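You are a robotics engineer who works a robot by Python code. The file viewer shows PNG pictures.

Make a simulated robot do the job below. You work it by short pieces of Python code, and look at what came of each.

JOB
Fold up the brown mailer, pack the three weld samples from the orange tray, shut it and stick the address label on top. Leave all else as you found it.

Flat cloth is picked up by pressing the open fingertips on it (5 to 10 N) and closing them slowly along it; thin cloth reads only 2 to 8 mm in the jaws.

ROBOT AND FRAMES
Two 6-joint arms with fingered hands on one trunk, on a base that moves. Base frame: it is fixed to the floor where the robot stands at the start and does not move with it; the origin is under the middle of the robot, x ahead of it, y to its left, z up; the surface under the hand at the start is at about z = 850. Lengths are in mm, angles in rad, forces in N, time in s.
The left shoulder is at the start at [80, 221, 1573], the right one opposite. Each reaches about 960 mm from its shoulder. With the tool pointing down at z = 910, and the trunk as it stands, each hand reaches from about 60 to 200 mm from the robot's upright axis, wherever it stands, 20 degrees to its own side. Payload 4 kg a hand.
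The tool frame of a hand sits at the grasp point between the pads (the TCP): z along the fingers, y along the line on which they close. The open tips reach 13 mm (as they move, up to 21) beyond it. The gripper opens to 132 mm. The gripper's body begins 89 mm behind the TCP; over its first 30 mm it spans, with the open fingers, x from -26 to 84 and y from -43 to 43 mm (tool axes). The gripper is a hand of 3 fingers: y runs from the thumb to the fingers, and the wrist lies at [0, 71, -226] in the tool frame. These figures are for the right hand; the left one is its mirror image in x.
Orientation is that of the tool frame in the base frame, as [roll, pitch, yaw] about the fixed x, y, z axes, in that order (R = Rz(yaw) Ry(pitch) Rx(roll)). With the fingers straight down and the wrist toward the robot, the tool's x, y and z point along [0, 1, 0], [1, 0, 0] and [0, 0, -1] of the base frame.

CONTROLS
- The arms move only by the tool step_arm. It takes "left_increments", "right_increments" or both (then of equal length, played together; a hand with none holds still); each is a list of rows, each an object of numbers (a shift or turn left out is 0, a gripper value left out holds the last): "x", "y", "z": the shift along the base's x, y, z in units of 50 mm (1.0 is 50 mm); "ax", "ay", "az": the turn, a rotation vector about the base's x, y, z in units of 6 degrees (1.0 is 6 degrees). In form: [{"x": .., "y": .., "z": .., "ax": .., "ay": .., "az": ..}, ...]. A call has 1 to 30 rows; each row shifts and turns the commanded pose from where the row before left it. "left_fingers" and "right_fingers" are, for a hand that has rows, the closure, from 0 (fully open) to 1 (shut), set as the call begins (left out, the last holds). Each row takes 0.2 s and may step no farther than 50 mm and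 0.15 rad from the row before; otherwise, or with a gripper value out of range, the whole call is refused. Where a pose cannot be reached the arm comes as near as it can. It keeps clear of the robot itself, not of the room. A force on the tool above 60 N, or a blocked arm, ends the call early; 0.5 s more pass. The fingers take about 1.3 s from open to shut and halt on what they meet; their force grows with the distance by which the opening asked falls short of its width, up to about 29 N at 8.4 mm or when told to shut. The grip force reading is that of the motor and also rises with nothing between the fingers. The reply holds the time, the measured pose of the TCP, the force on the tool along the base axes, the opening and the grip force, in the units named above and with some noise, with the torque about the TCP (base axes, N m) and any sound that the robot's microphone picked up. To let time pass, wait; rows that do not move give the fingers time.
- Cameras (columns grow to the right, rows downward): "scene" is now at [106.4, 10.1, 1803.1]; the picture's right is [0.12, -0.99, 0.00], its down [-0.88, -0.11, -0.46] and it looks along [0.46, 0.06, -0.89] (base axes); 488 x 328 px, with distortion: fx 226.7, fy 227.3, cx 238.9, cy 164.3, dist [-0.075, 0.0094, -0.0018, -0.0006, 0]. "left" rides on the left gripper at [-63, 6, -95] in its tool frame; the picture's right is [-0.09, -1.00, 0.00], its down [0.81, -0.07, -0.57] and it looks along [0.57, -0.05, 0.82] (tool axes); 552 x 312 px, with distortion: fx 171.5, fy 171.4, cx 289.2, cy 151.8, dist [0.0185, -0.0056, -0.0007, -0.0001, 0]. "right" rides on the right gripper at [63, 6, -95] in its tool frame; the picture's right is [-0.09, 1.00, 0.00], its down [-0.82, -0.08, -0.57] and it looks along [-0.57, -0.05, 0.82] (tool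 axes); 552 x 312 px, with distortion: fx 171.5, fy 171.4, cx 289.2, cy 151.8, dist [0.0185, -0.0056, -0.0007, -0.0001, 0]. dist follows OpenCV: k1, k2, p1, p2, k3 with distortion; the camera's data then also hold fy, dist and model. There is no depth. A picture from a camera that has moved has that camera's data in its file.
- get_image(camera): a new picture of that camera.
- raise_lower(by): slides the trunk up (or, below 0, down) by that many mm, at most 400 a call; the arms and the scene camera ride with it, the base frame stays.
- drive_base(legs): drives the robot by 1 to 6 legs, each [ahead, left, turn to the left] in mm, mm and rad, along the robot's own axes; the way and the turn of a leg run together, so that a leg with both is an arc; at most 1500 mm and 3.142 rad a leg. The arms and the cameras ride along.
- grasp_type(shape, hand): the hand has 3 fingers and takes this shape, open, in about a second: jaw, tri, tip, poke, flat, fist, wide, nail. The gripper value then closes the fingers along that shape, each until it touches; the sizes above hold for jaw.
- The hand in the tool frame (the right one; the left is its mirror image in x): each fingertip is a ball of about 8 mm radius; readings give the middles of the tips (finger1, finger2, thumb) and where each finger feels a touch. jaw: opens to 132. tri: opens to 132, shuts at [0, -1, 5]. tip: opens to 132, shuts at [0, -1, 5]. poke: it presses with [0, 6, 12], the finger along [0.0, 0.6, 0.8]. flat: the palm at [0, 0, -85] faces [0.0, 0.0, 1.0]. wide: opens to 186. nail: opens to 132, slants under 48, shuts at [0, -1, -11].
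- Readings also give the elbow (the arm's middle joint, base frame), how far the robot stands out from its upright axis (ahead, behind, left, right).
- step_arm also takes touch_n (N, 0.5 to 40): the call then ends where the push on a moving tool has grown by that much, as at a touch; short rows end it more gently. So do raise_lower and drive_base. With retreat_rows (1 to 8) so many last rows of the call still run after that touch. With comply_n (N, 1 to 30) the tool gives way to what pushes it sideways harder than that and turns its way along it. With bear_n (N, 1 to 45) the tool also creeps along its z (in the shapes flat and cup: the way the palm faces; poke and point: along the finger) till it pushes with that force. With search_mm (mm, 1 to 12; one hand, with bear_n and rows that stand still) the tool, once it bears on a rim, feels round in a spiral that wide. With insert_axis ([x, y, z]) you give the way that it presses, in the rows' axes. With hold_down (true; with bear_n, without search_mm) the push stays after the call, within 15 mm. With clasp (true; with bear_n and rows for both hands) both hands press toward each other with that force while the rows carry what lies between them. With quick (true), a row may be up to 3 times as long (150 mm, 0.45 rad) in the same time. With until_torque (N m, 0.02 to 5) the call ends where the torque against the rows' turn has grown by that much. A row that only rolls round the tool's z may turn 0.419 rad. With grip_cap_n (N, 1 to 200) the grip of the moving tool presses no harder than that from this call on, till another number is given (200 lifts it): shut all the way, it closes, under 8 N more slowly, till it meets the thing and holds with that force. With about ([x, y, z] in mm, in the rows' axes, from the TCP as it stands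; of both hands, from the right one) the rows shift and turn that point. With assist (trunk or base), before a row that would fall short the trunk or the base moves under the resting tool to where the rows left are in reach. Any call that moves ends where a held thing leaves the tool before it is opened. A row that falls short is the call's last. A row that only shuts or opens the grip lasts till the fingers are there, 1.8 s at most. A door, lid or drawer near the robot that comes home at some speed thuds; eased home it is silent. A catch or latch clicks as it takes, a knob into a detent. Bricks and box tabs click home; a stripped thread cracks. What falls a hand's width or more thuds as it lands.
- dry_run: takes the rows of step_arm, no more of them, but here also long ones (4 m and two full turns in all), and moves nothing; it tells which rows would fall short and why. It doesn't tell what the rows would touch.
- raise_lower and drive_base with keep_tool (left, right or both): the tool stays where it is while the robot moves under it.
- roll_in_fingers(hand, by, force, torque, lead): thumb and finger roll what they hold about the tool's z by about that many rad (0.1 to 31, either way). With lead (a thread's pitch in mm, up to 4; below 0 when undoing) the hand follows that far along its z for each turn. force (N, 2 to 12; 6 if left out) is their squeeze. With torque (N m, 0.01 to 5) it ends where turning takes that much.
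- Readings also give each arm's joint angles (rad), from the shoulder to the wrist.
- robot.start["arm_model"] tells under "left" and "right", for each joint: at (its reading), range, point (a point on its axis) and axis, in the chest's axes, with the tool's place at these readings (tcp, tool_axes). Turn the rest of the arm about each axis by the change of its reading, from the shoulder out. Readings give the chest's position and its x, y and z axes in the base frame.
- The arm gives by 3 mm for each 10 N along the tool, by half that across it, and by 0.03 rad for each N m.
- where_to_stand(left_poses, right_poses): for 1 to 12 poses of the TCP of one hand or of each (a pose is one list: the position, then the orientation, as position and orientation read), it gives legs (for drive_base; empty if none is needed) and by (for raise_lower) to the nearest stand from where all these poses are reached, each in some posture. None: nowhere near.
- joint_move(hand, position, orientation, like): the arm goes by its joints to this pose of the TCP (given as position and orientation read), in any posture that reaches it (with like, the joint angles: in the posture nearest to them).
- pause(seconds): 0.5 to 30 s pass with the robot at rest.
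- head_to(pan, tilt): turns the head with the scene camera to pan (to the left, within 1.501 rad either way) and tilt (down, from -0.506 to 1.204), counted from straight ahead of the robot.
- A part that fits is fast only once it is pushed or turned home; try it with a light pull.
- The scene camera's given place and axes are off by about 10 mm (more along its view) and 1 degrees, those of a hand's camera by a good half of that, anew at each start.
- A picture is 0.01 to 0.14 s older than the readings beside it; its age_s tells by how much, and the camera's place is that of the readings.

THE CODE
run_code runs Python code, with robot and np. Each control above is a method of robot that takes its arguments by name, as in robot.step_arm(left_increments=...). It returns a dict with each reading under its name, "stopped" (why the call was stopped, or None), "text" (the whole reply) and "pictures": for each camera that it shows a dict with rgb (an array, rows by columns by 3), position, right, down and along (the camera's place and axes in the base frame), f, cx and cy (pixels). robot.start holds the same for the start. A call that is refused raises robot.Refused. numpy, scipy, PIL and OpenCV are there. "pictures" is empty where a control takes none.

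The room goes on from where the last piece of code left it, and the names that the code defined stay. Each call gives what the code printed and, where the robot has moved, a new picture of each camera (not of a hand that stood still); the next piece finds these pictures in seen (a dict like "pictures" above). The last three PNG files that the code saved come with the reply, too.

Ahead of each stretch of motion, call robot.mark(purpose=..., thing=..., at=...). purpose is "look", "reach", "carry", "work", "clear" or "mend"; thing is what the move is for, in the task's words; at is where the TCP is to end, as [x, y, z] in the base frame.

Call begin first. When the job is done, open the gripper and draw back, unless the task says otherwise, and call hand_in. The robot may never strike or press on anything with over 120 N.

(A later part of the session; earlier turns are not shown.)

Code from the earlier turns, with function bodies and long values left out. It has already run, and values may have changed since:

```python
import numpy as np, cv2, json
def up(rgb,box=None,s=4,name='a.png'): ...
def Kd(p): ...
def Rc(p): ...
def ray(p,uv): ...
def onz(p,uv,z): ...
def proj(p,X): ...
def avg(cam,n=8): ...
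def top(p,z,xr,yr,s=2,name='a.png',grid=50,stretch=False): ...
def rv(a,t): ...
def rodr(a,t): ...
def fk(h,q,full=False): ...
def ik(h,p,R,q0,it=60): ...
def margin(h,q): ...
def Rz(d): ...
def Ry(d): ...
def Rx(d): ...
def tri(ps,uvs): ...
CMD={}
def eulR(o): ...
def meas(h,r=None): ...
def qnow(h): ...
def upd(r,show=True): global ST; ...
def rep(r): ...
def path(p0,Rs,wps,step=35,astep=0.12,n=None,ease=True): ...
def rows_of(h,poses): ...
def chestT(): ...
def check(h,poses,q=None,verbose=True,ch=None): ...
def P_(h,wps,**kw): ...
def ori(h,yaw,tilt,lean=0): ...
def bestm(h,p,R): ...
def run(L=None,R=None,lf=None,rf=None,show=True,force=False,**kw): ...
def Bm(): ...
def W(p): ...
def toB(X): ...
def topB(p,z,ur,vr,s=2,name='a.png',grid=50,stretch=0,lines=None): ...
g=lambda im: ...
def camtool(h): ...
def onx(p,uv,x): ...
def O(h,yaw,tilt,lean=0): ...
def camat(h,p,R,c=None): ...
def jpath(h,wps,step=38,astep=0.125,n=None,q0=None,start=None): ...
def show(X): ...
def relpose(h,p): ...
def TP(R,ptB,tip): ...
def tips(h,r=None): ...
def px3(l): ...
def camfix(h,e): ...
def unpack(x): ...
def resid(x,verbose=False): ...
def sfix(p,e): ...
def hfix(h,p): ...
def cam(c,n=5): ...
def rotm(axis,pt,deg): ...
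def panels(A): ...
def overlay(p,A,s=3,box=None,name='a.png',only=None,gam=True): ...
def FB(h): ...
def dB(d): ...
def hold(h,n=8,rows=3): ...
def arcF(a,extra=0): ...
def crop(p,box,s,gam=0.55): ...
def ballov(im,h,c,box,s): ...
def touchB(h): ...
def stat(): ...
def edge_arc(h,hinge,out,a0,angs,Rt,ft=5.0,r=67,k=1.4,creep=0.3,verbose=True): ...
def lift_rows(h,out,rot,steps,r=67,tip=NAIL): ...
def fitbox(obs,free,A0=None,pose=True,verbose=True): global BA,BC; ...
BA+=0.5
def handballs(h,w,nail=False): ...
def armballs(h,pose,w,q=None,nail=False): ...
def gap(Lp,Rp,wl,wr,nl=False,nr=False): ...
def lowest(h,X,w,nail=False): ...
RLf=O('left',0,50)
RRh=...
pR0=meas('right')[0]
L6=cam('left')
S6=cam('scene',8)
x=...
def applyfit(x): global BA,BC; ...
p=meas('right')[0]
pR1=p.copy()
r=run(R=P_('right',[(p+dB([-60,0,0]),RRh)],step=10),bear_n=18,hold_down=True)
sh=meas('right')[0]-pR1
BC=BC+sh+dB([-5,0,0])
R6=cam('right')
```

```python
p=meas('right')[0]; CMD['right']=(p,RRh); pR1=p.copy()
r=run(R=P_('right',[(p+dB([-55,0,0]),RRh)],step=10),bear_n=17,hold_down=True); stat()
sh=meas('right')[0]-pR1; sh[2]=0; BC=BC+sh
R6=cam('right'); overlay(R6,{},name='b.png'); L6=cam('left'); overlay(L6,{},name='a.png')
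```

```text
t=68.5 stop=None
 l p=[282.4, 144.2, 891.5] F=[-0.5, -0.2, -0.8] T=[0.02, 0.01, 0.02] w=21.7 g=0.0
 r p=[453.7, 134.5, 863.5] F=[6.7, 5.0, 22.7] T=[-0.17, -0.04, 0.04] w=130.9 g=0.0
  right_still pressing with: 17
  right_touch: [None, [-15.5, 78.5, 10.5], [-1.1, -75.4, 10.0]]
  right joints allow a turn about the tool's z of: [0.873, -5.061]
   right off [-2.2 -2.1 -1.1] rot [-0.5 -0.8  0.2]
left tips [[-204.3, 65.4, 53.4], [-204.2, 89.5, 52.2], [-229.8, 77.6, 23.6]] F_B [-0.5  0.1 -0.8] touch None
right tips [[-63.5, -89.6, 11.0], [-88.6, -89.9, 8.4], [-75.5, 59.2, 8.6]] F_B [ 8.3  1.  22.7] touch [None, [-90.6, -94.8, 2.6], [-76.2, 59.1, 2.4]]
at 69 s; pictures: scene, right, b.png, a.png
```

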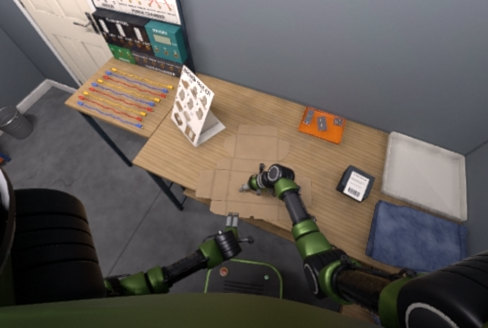

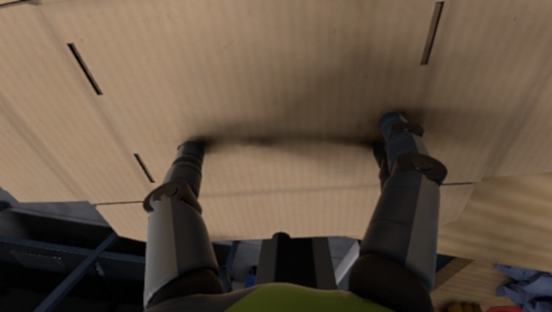

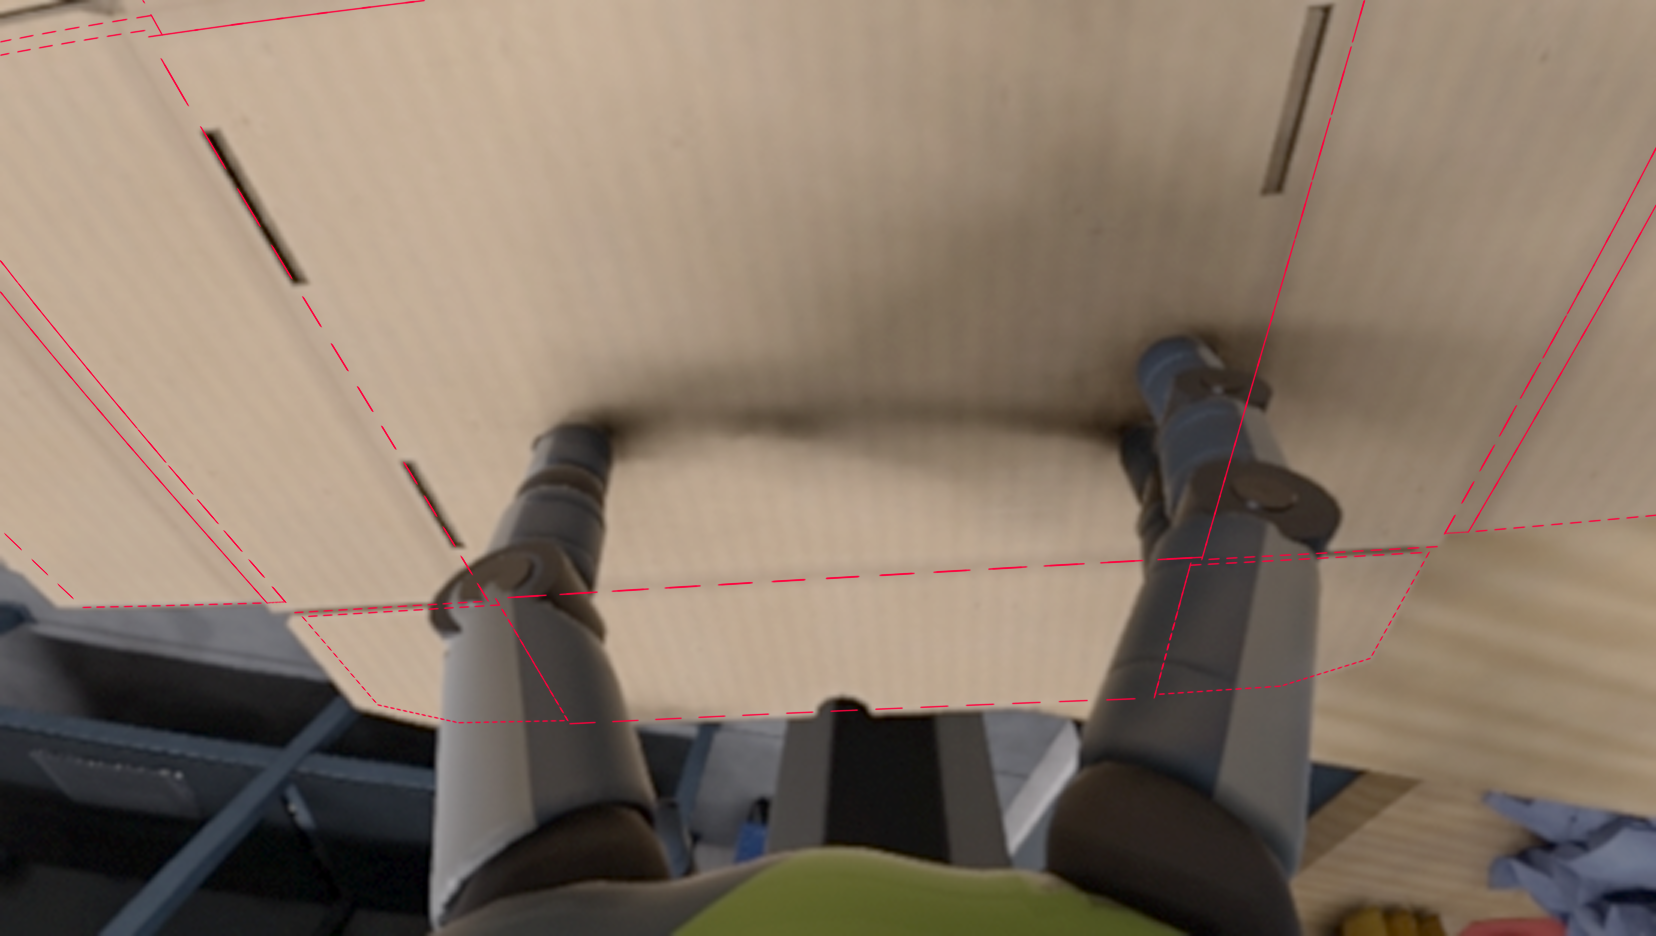

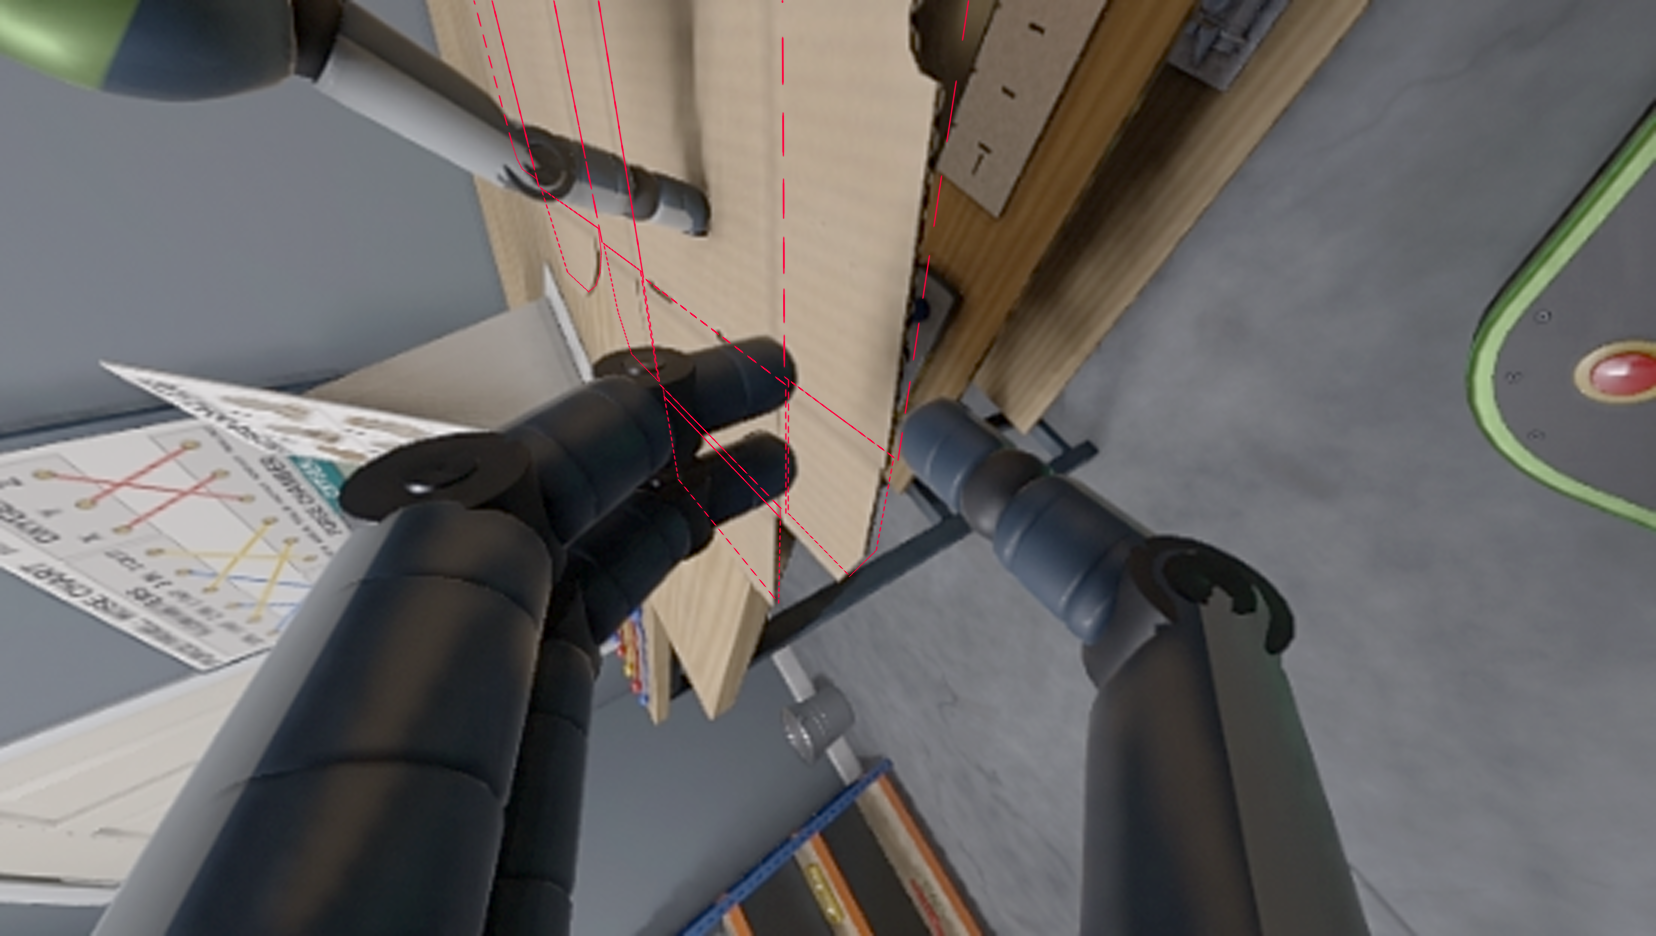

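```python
x=fitbox([(R6,'base',(54.3,109.3),(210,131)),(R6,'base',(24.1,109.3),(300,282)),(R6,'base',(-24.1,109.3),(409,463)),(R6,'base',(54.3,-109.3),(1322,6)),(R6,'base',(24.1,-109.3),(1272,193)),(R6,'base',(-76.7,179.3),(292,612)),(L6,'F',(-141,10.8),(934,78)),(L6,'F',(-141,112.5),(885,467)),(L6,'SL2',(-67.1,256.3),(775,603))],[])
applyfit(x)
def sync(h,R=None): CMD[h]=(meas(h)[0],CMD[h][1] if R is None else R)
RRh=O('right',-90,0,6); RLf=O('left',0,50); THL=np.array([0,-19.9,4.3])
sync('right'); sync('left')
p=CMD['right'][0]
Rp=P_('right',[(p+dB([4,0,20]),RRh),(W([40,-22,34]),RRh),(W([100,-25,32]),RRh)],step=24)
Lp=P_('left',[(TP(RLf,[-165,75,-6],THL),RLf),(TP(RLf,[-152,75,-13],THL),RLf),(TP(RLf,[-130,75,-11],THL),RLf)],n=len(Rp)+1)
check('left',Lp); check('right',Rp)
robot.mark(purpose='reach',thing='back wall of the mailer',at=W([100,-25,14]).tolist())
r=run(L=Lp,R=Rp); sync('right'); stat()
p=W([101,-25,0]); p[2]=CMD['right'][0][2]
r=run(R=P_('right',[(np.r_[p[:2],BC[2]+18],RRh)],n=1)+path(np.r_[p[:2],BC[2]+18],RRh,[(np.r_[p[:2],BC[2]+6],RRh)],step=3),touch_n=8,show=False); sync('right')
hold('right',14,2); stat()
R6=cam('right'); overlay(R6,{},name='b.png'); L6=cam('left'); overlay(L6,{},name='a.png')
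```

```text
shift [ 3.4  3.  -0.1] {} res [ 0.1 -0.5  0.1 -0.3 -0.4 -0.9 -1.4  0.5 -0.9 -0.1 -1.1 -0.4  1.9 -1.9
  0.1 -1.  -1.1 -0.1]
left n 7 min margin 0.72 bad [] q [-0.73, -0.33, 1.56, -0.13, -1.11, 0.81]
right n 6 min margin 0.71 bad [] q [-0.27, 0.48, 0.75, 0.76, -1.08, 1.44]
t=70.5 stop=None
 l p=[319.2, 166.1, 857.7] F=[0.3, -0.4, -0.1] T=[0.02, 0.03, -0.02] w=21.7 g=0.0
 r p=[555.1, 184.6, 872.7] F=[0.1, 0.3, -0.1] T=[0.0, 0.0, -0.02] w=131.7 g=0.2
  left joints allow a turn about the tool's z of: [4.363, -1.396]
  right joints allow a turn about the tool's z of: [1.047, -0.524]
   left off [-2.5 -1.   0.8] rot [-0.1  0.   0.1]
   right off [-7.7 -4.3 -9.2] rot [-0.1  0.6  0. ]
left tips [[-107.1, 63.7, 19.6], [-107.1, 87.8, 18.4], [-132.7, 75.8, -10.2]] F_B [ 0.1 -0.5 -0.1] touch None
right tips [[104.0, -98.3, 18.6], [78.8, -98.6, 16.5], [90.7, 50.2, 19.1]] F_B [ 0.2  0.2 -0.1] touch None
t=73.3 stop=None
 l p=[319.4, 167.0, 858.5] F=[-0.2, -0.2, 0.2] T=[0.0, -0.01, 0.0] w=21.7 g=0.0
 r p=[565.3, 191.6, 865.1] F=[-2.8, -0.2, 12.7] T=[-0.37, -0.02, -0.07] w=131.7 g=0.0
  left_mean force: [0.2, -0.09, 0.23]
  right_mean force: [-1.66, 0.01, 8.93]
  right_still pressing with: 14
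  right_touch: [None, [-14.4, 78.9, 9.5], [-1.3, -74.7, 11.7]]
  right joints allow a turn about the tool's z of: [1.047, -0.175]
left tips [[-106.5, 64.3, 20.4], [-106.4, 88.4, 19.2], [-132.1, 76.5, -9.4]] F_B [-0.3 -0.1  0.2] touch None
right tips [[116.0, -97.3, 11.5], [91.6, -98.6, 9.8], [103.3, 51.2, 11.0]] F_B [-2.5  1.2 12.7] touch [None, [89.8, -102.7, 4.7], [103.5, 50.8, 3.2]]
at 73 s; pictures: scene, right, left, b.png, a.png
```

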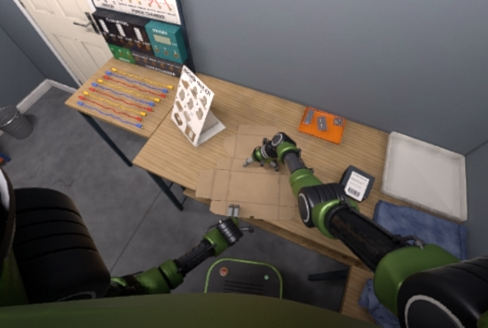

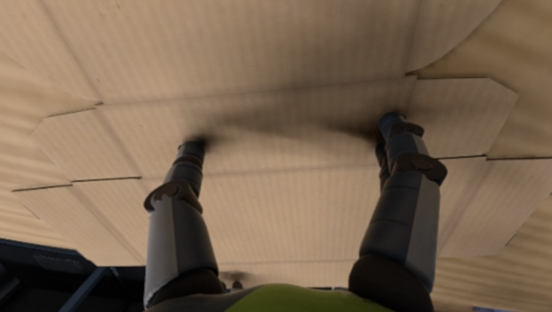

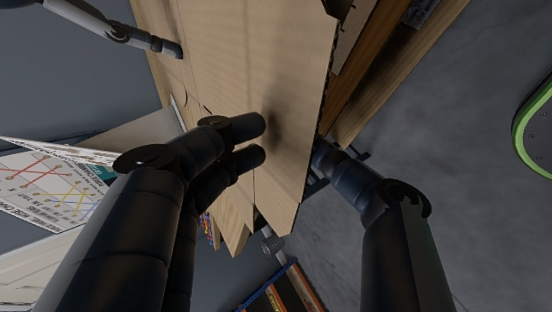

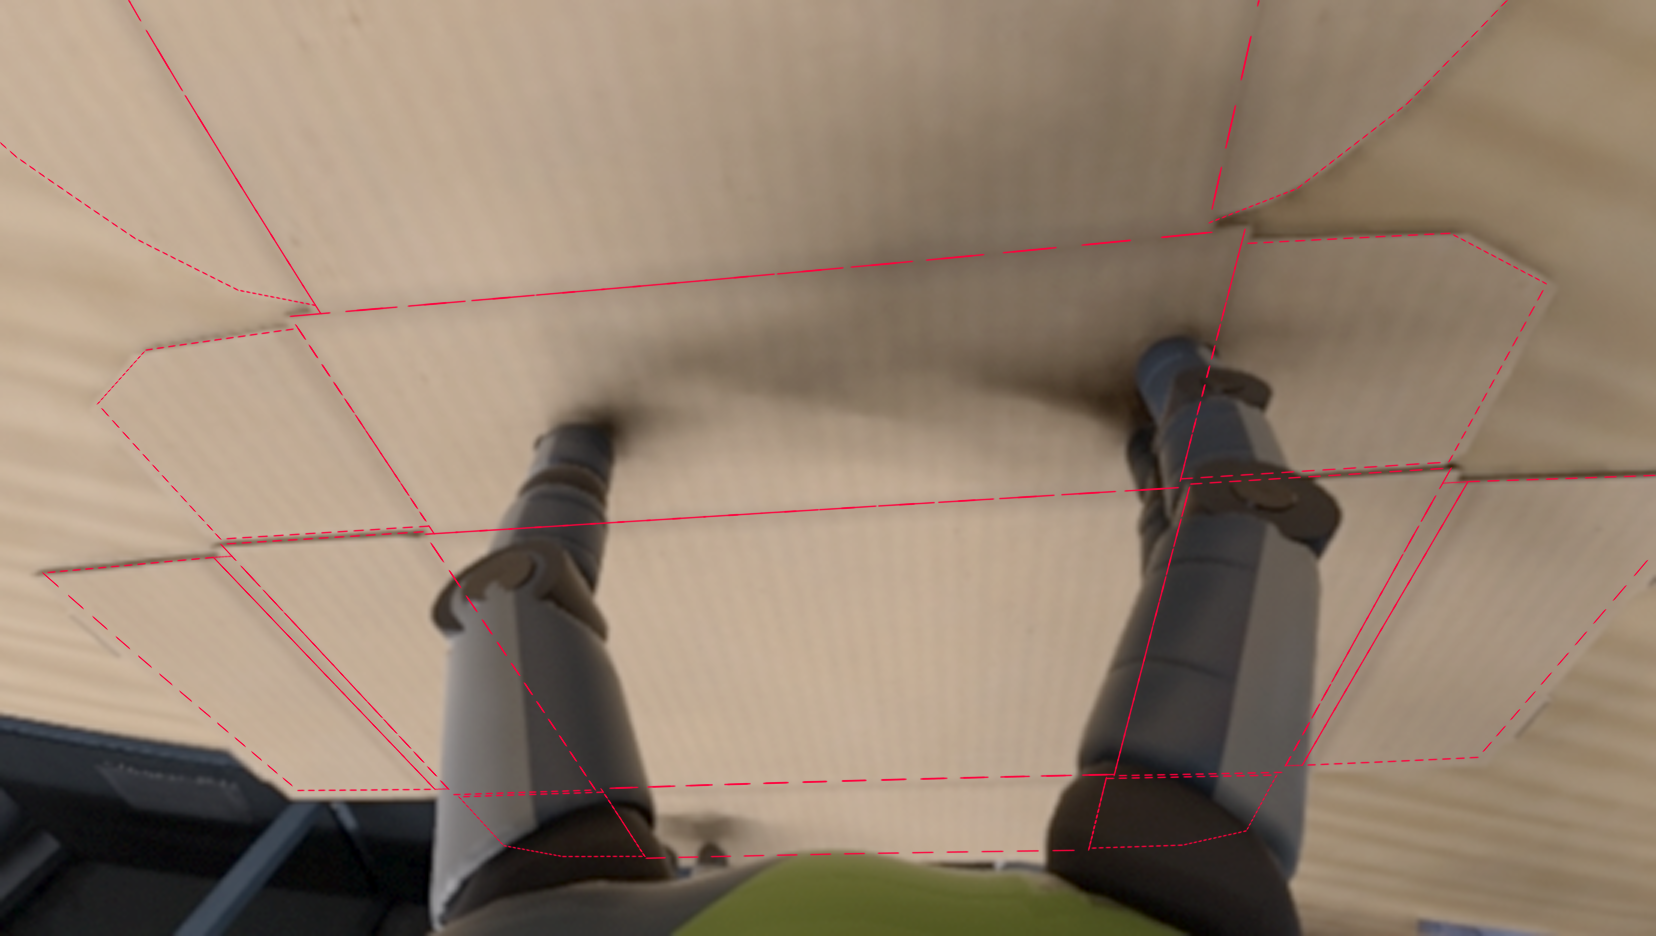

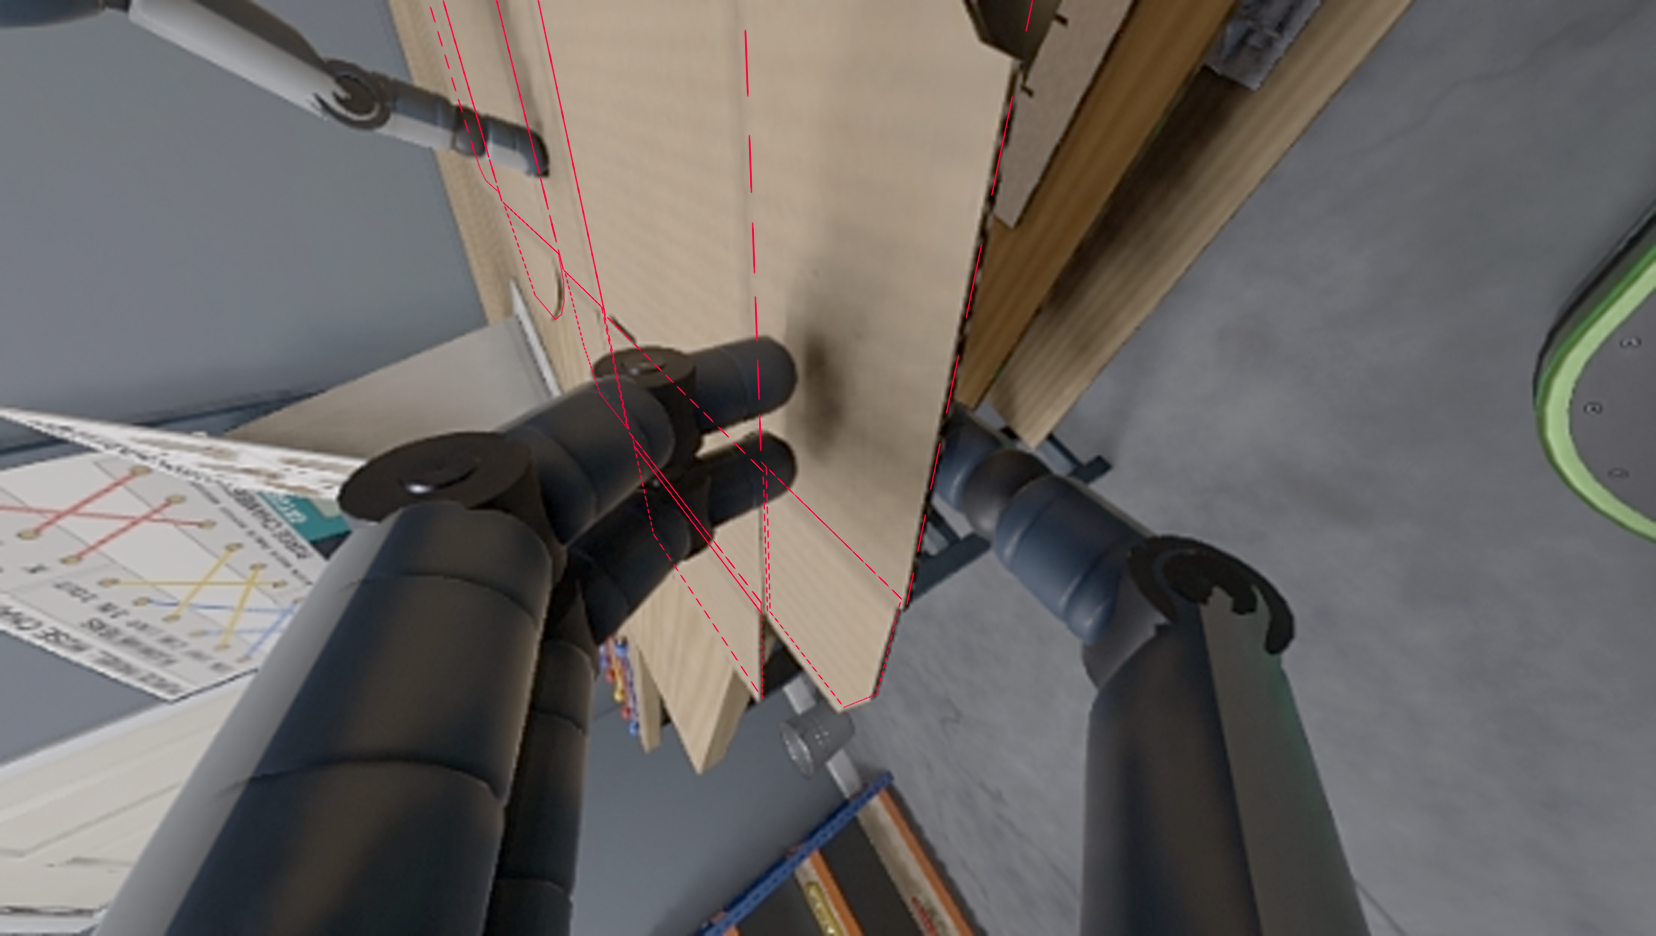

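```python
def swing(a,r=203,off=-9.5):
    a=np.radians(a); return (TP(RLf,[74-r*np.cos(a)+off*np.sin(a),75,1+r*np.sin(a)+off*np.cos(a)],THL),RLf)
X=[swing(a) for a in (2,6,12,19,26,32,35)]
robot.mark(purpose='work',thing='back fold of the mailer',at=swing(70)[0].tolist())
r=run(L=X); stat()
R6=cam('right'); overlay(R6,None,name='b.png'); L6=cam('left'); overlay(L6,None,name='a.png')
```

```text
t=75.4 stop=None
 l p=[346.2, 181.3, 978.2] F=[-0.1, 0.4, -1.3] T=[0.0, 0.04, 0.02] w=22.7 g=0.1
 r p=[566.1, 190.8, 864.6] F=[-1.2, -1.9, 13.6] T=[-0.43, -0.08, -0.09] w=131.3 g=0.0
  left_touch: [None, None, [0.0, -13.2, 4.0]]
  right_still pressing with: 14
  right_touch: [None, [-14.8, 79.5, 10.3], [-1.3, -76.1, 11.1]]
  left joints allow a turn about the tool's z of: [5.411, -4.887]
   left off [-3.5 -1.7  0.6] rot [-0.1  0.   0.1]
left tips [[-76.1, 63.6, 140.1], [-76.1, 87.7, 138.9], [-102.6, 75.6, 109.2]] F_B [ 0.1  0.4 -1.3] touch [None, None, [-97.6, 75.2, 115.6]]
right tips [[116.1, -98.4, 11.1], [91.7, -99.7, 9.4], [104.4, 51.4, 9.6]] F_B [-2.  -1.1 13.6] touch [None, [89.6, -104.4, 3.5], [103.9, 51.1, 3.1]]
at 75 s; pictures: scene, left, b.png, a.png
```

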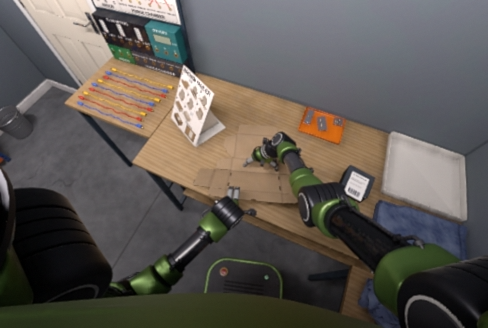

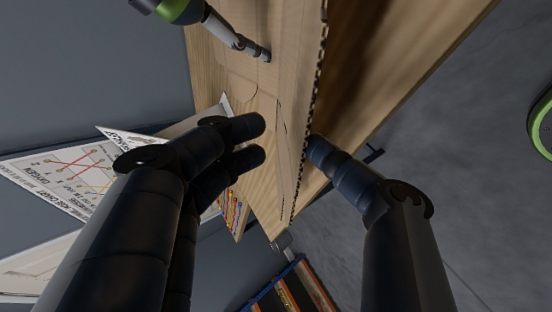

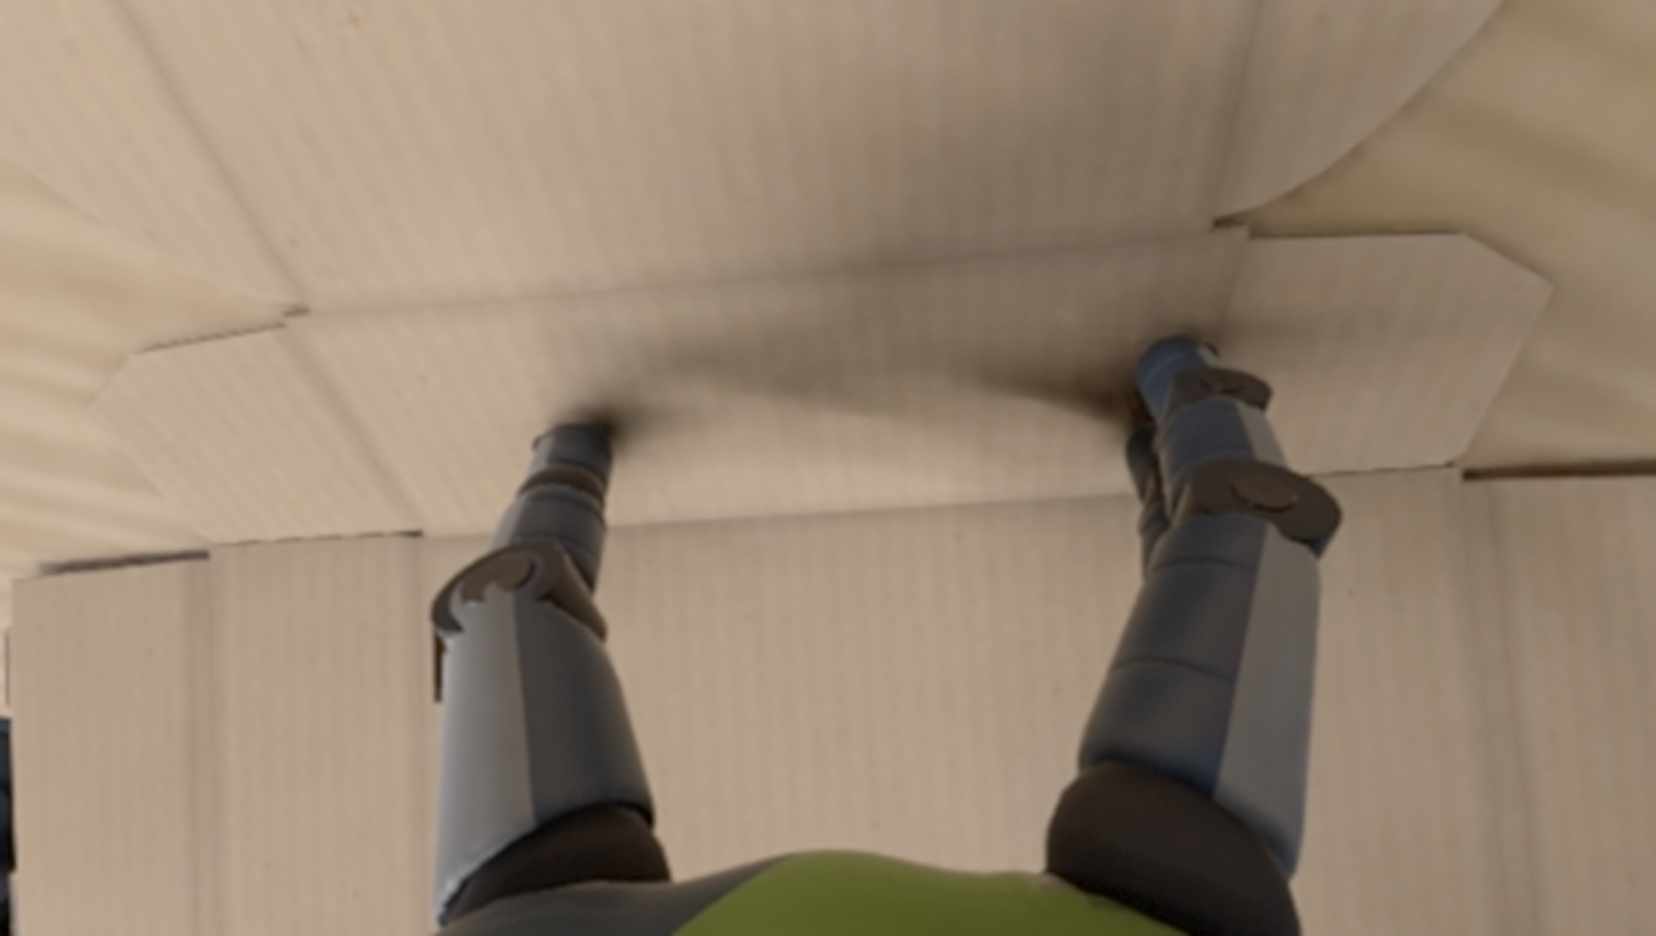

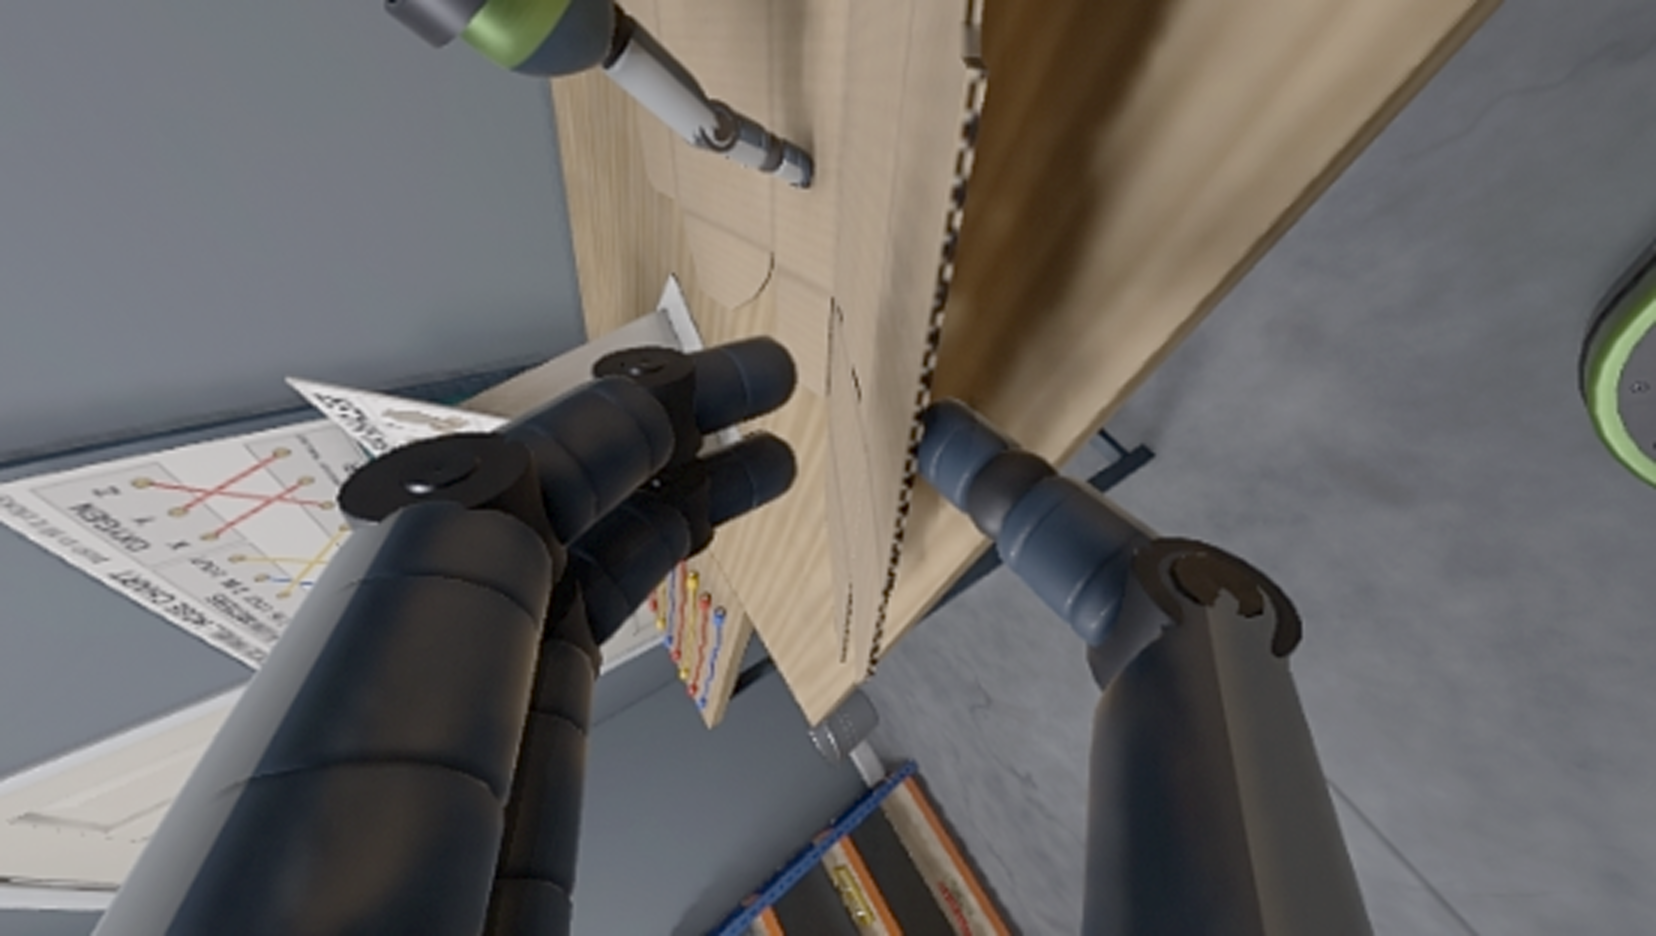

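```python
from matplotlib.path import Path as MPath
def polydist(P,X):
    """distance of points X to planar polygon P (B frame)"""
    n=np.cross(P[1]-P[0],P[2]-P[1]); n/=np.linalg.norm(n); e1=(P[1]-P[0])/np.linalg.norm(P[1]-P[0]); e2=np.cross(n,e1)
    q=np.c_[(X-P[0])@e1,(X-P[0])@e2]; Q=np.c_[(P-P[0])@e1,(P-P[0])@e2]
    ins=np.array([cv2.pointPolygonTest(Q.astype(np.float32),(float(a),float(b)),True) for a,b in q])
    return np.hypot((X-P[0])@n,np.maximum(-ins,0))
def boxgap(h,pose,w,PP,q=None,nail=False,skip=None):
    A=armballs(h,pose,w,q,nail); X=toB(A[:,:3]); out={}
    m=np.ones(len(A),bool)
    if skip is not None: m[skip]=False
    for n,P in PP.items(): out[n]=int((polydist(P,X[m])-A[m,3]).min())
    return out
def swung(a):
    M=rotm([0,1,0],[74,0,1],a); return {n:(np.c_[P,np.ones(len(P))]@M.T)[:,:3] for n,P in panels({}).items() if n[0] in 'FSb'}
for a in (65,70,74): print(a,{k:v for k,v in boxgap('right',meas('right'),132,swung(a),qnow('right')).items() if v<30})
X=[swing(a,198) for a in (40,47,54,61,67,71)]
check('left',X); print(gap(X,None,22,132))
r=run(L=X); stat()
R6=cam('right'); overlay(R6,None,name='b.png'); L6=cam('left'); overlay(L6,None,name='a.png')
```

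```text
Traceback (most recent call last):
  File "code46", line 2, in <module>
    from matplotlib.path import Path as MPath
ModuleNotFoundError: No module named 'matplotlib'
at 75 s; pictures: none, as the robot has not moved
```

```python
def polydist(P,X):
    n=np.cross(P[1]-P[0],P[2]-P[1]); n/=np.linalg.norm(n); e1=(P[1]-P[0])/np.linalg.norm(P[1]-P[0]); e2=np.cross(n,e1)
    q=np.c_[(X-P[0])@e1,(X-P[0])@e2]; Q=np.c_[(P-P[0])@e1,(P-P[0])@e2]
    ins=np.array([cv2.pointPolygonTest(Q.astype(np.float32),(float(a),float(b)),True) for a,b in q])
    return np.hypot((X-P[0])@n,np.maximum(-ins,0))
def boxgap(h,pose,w,PP,q=None,nail=False,skip=None):
    A=armballs(h,pose,w,q,nail); X=toB(A[:,:3]); out={}
    m=np.ones(len(A),bool)
    if skip is not None: m[skip]=False
    for n,P in PP.items(): out[n]=int((polydist(P,X[m])-A[m,3]).min())
    return out
def swung(a):
    M=rotm([0,1,0],[74,0,1],a); return {n:(np.c_[P,np.ones(len(P))]@M.T)[:,:3] for n,P in panels({}).items() if n[0] in 'FSb'}
amax=60
for a in (62,66,70,74):
    gq=boxgap('right',meas('right'),132,swung(a),qnow('right')); print(a,{k:v for k,v in gq.items() if v<30})
    if min(gq.values())>=3: amax=a
X=[swing(a,198) for a in np.linspace(35,amax,7)[1:]]
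check('left',X); G=gap(X,None,22,132); print(G,amax)
if min(G)>10:
    r=run(L=X); stat()
R6=cam('right'); overlay(R6,None,name='b.png'); L6=cam('left'); overlay(L6,None,name='a.png')
```

```text
62 {'base': 11, 'SR': 17}
66 {'base': 11, 'SR': 17}
70 {'base': 11, 'SR': 17}
74 {'base': 10, 'F': 19, 'FR': 22, 'SR': 17}
left n 6 min margin 0.31 bad [] q [-0.44, -0.1, 1.95, -0.08, -1.7, 0.46]
[122, 115, 103, 92, 83, 76] 74
t=77.9 stop=None
 l p=[443.0, 237.6, 1057.3] F=[-0.8, -0.7, -0.7] T=[0.01, 0.02, 0.02] w=22.8 g=0.0
 r p=[565.6, 191.6, 864.6] F=[-0.6, -0.2, 13.2] T=[-0.47, -0.11, -0.1] w=131.4 g=0.1
  left_touch: [None, None, [0.5, -13.7, 7.6]]
  right_still pressing with: 14
  right_touch: [None, [-15.4, 79.8, 10.7], [-0.4, -75.0, 10.9]]
  left joints allow a turn about the tool's z of: [3.665, -2.269]
   left off [-0.7  1.3  0.7] rot [ 0.  -0.   0.1]
left tips [[35.8, 64.8, 219.2], [35.9, 88.9, 218.1], [9.4, 76.9, 188.3]] F_B [-1.  -0.2 -0.7] touch [None, None, [16.8, 77.0, 192.0]]
right tips [[115.8, -97.5, 11.4], [91.3, -98.6, 8.8], [104.7, 50.5, 10.4]] F_B [-0.6  0.1 13.2] touch [None, [88.7, -103.8, 3.3], [105.1, 50.9, 3.2]]
at 78 s; pictures: scene, left, b.png, a.png
```

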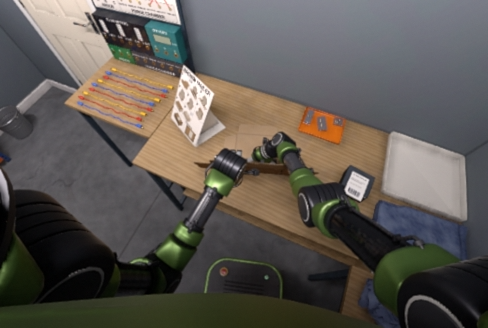

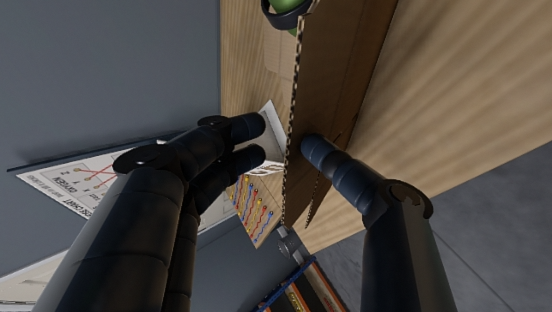

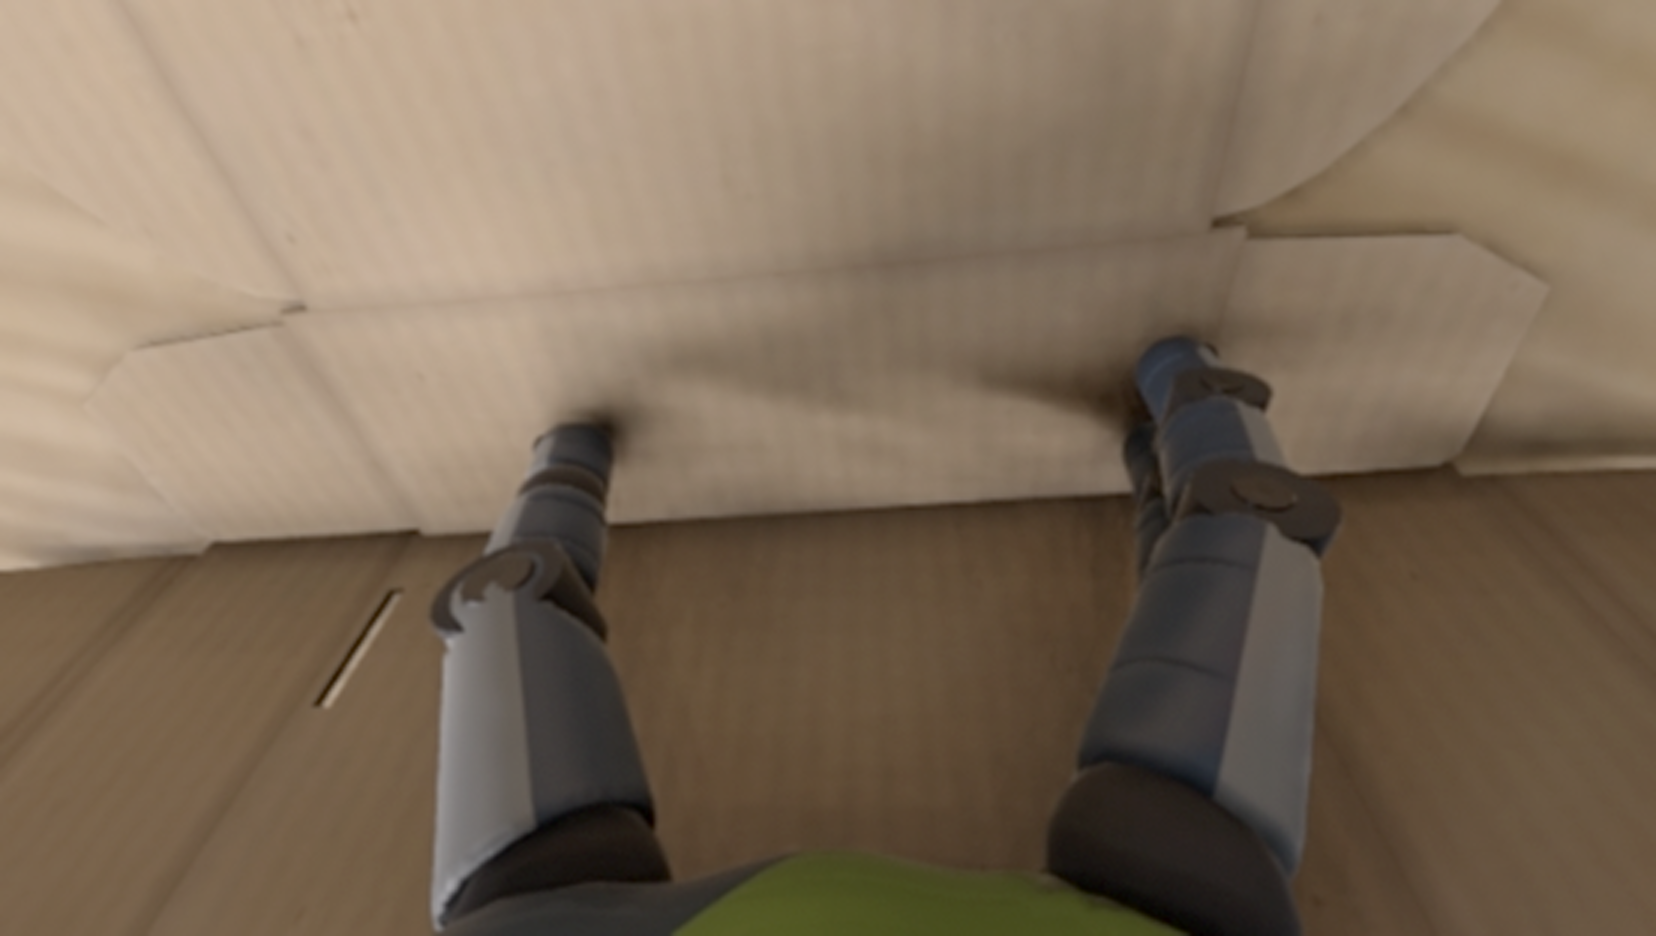

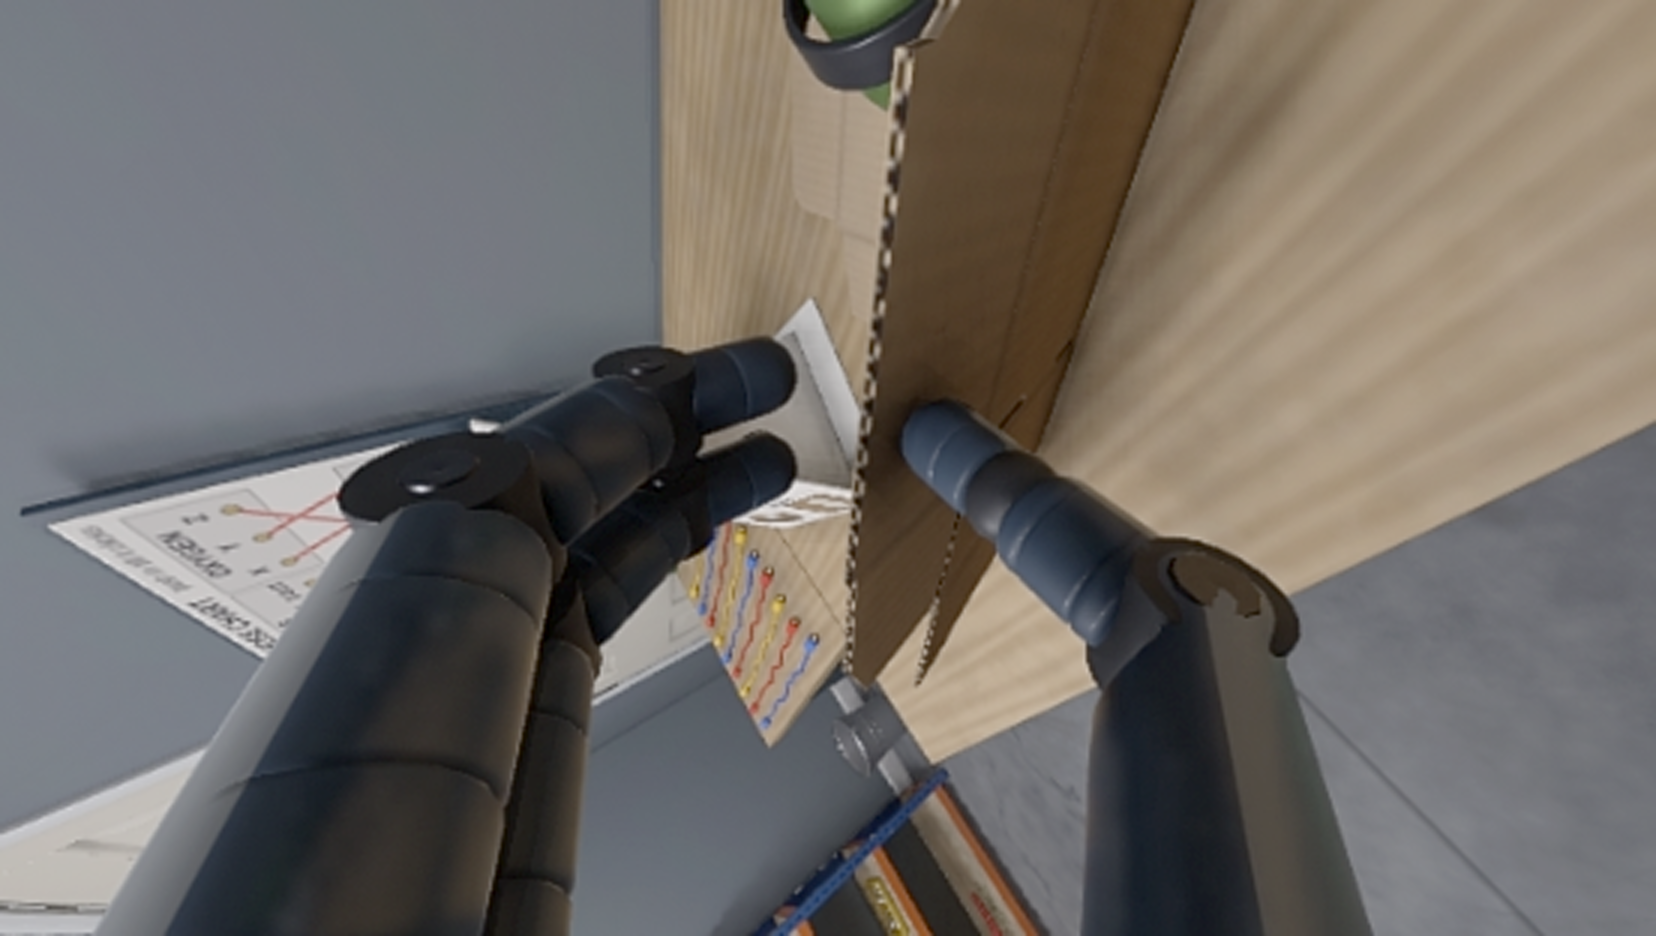

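```python
robot.mark(purpose='work',thing='back fold of the mailer',at=swing(0)[0].tolist())
acur=74
for a in (56,46,38,30):
    r=run(L=[swing(t,198) for t in np.linspace(acur,a,4 if acur==74 else 3)[1:]],show=False); acur=a
    tb=touchB('left'); print(a,FB('left'),tb)
    if not tb or tb[2] is None: break
L6=cam('left'); overlay(L6,None,name='a.png')
```

```text
56 [-0.2 -0.6 -0.3] [None, None, [-38.8, 77.3, 164.0]]
46 [-1.   0.1 -0.8] [None, None, [-65.3, 77.6, 141.4]]
38 [0.8 0.4 0.4] None
at 81 s; pictures: scene, left, a.png
```

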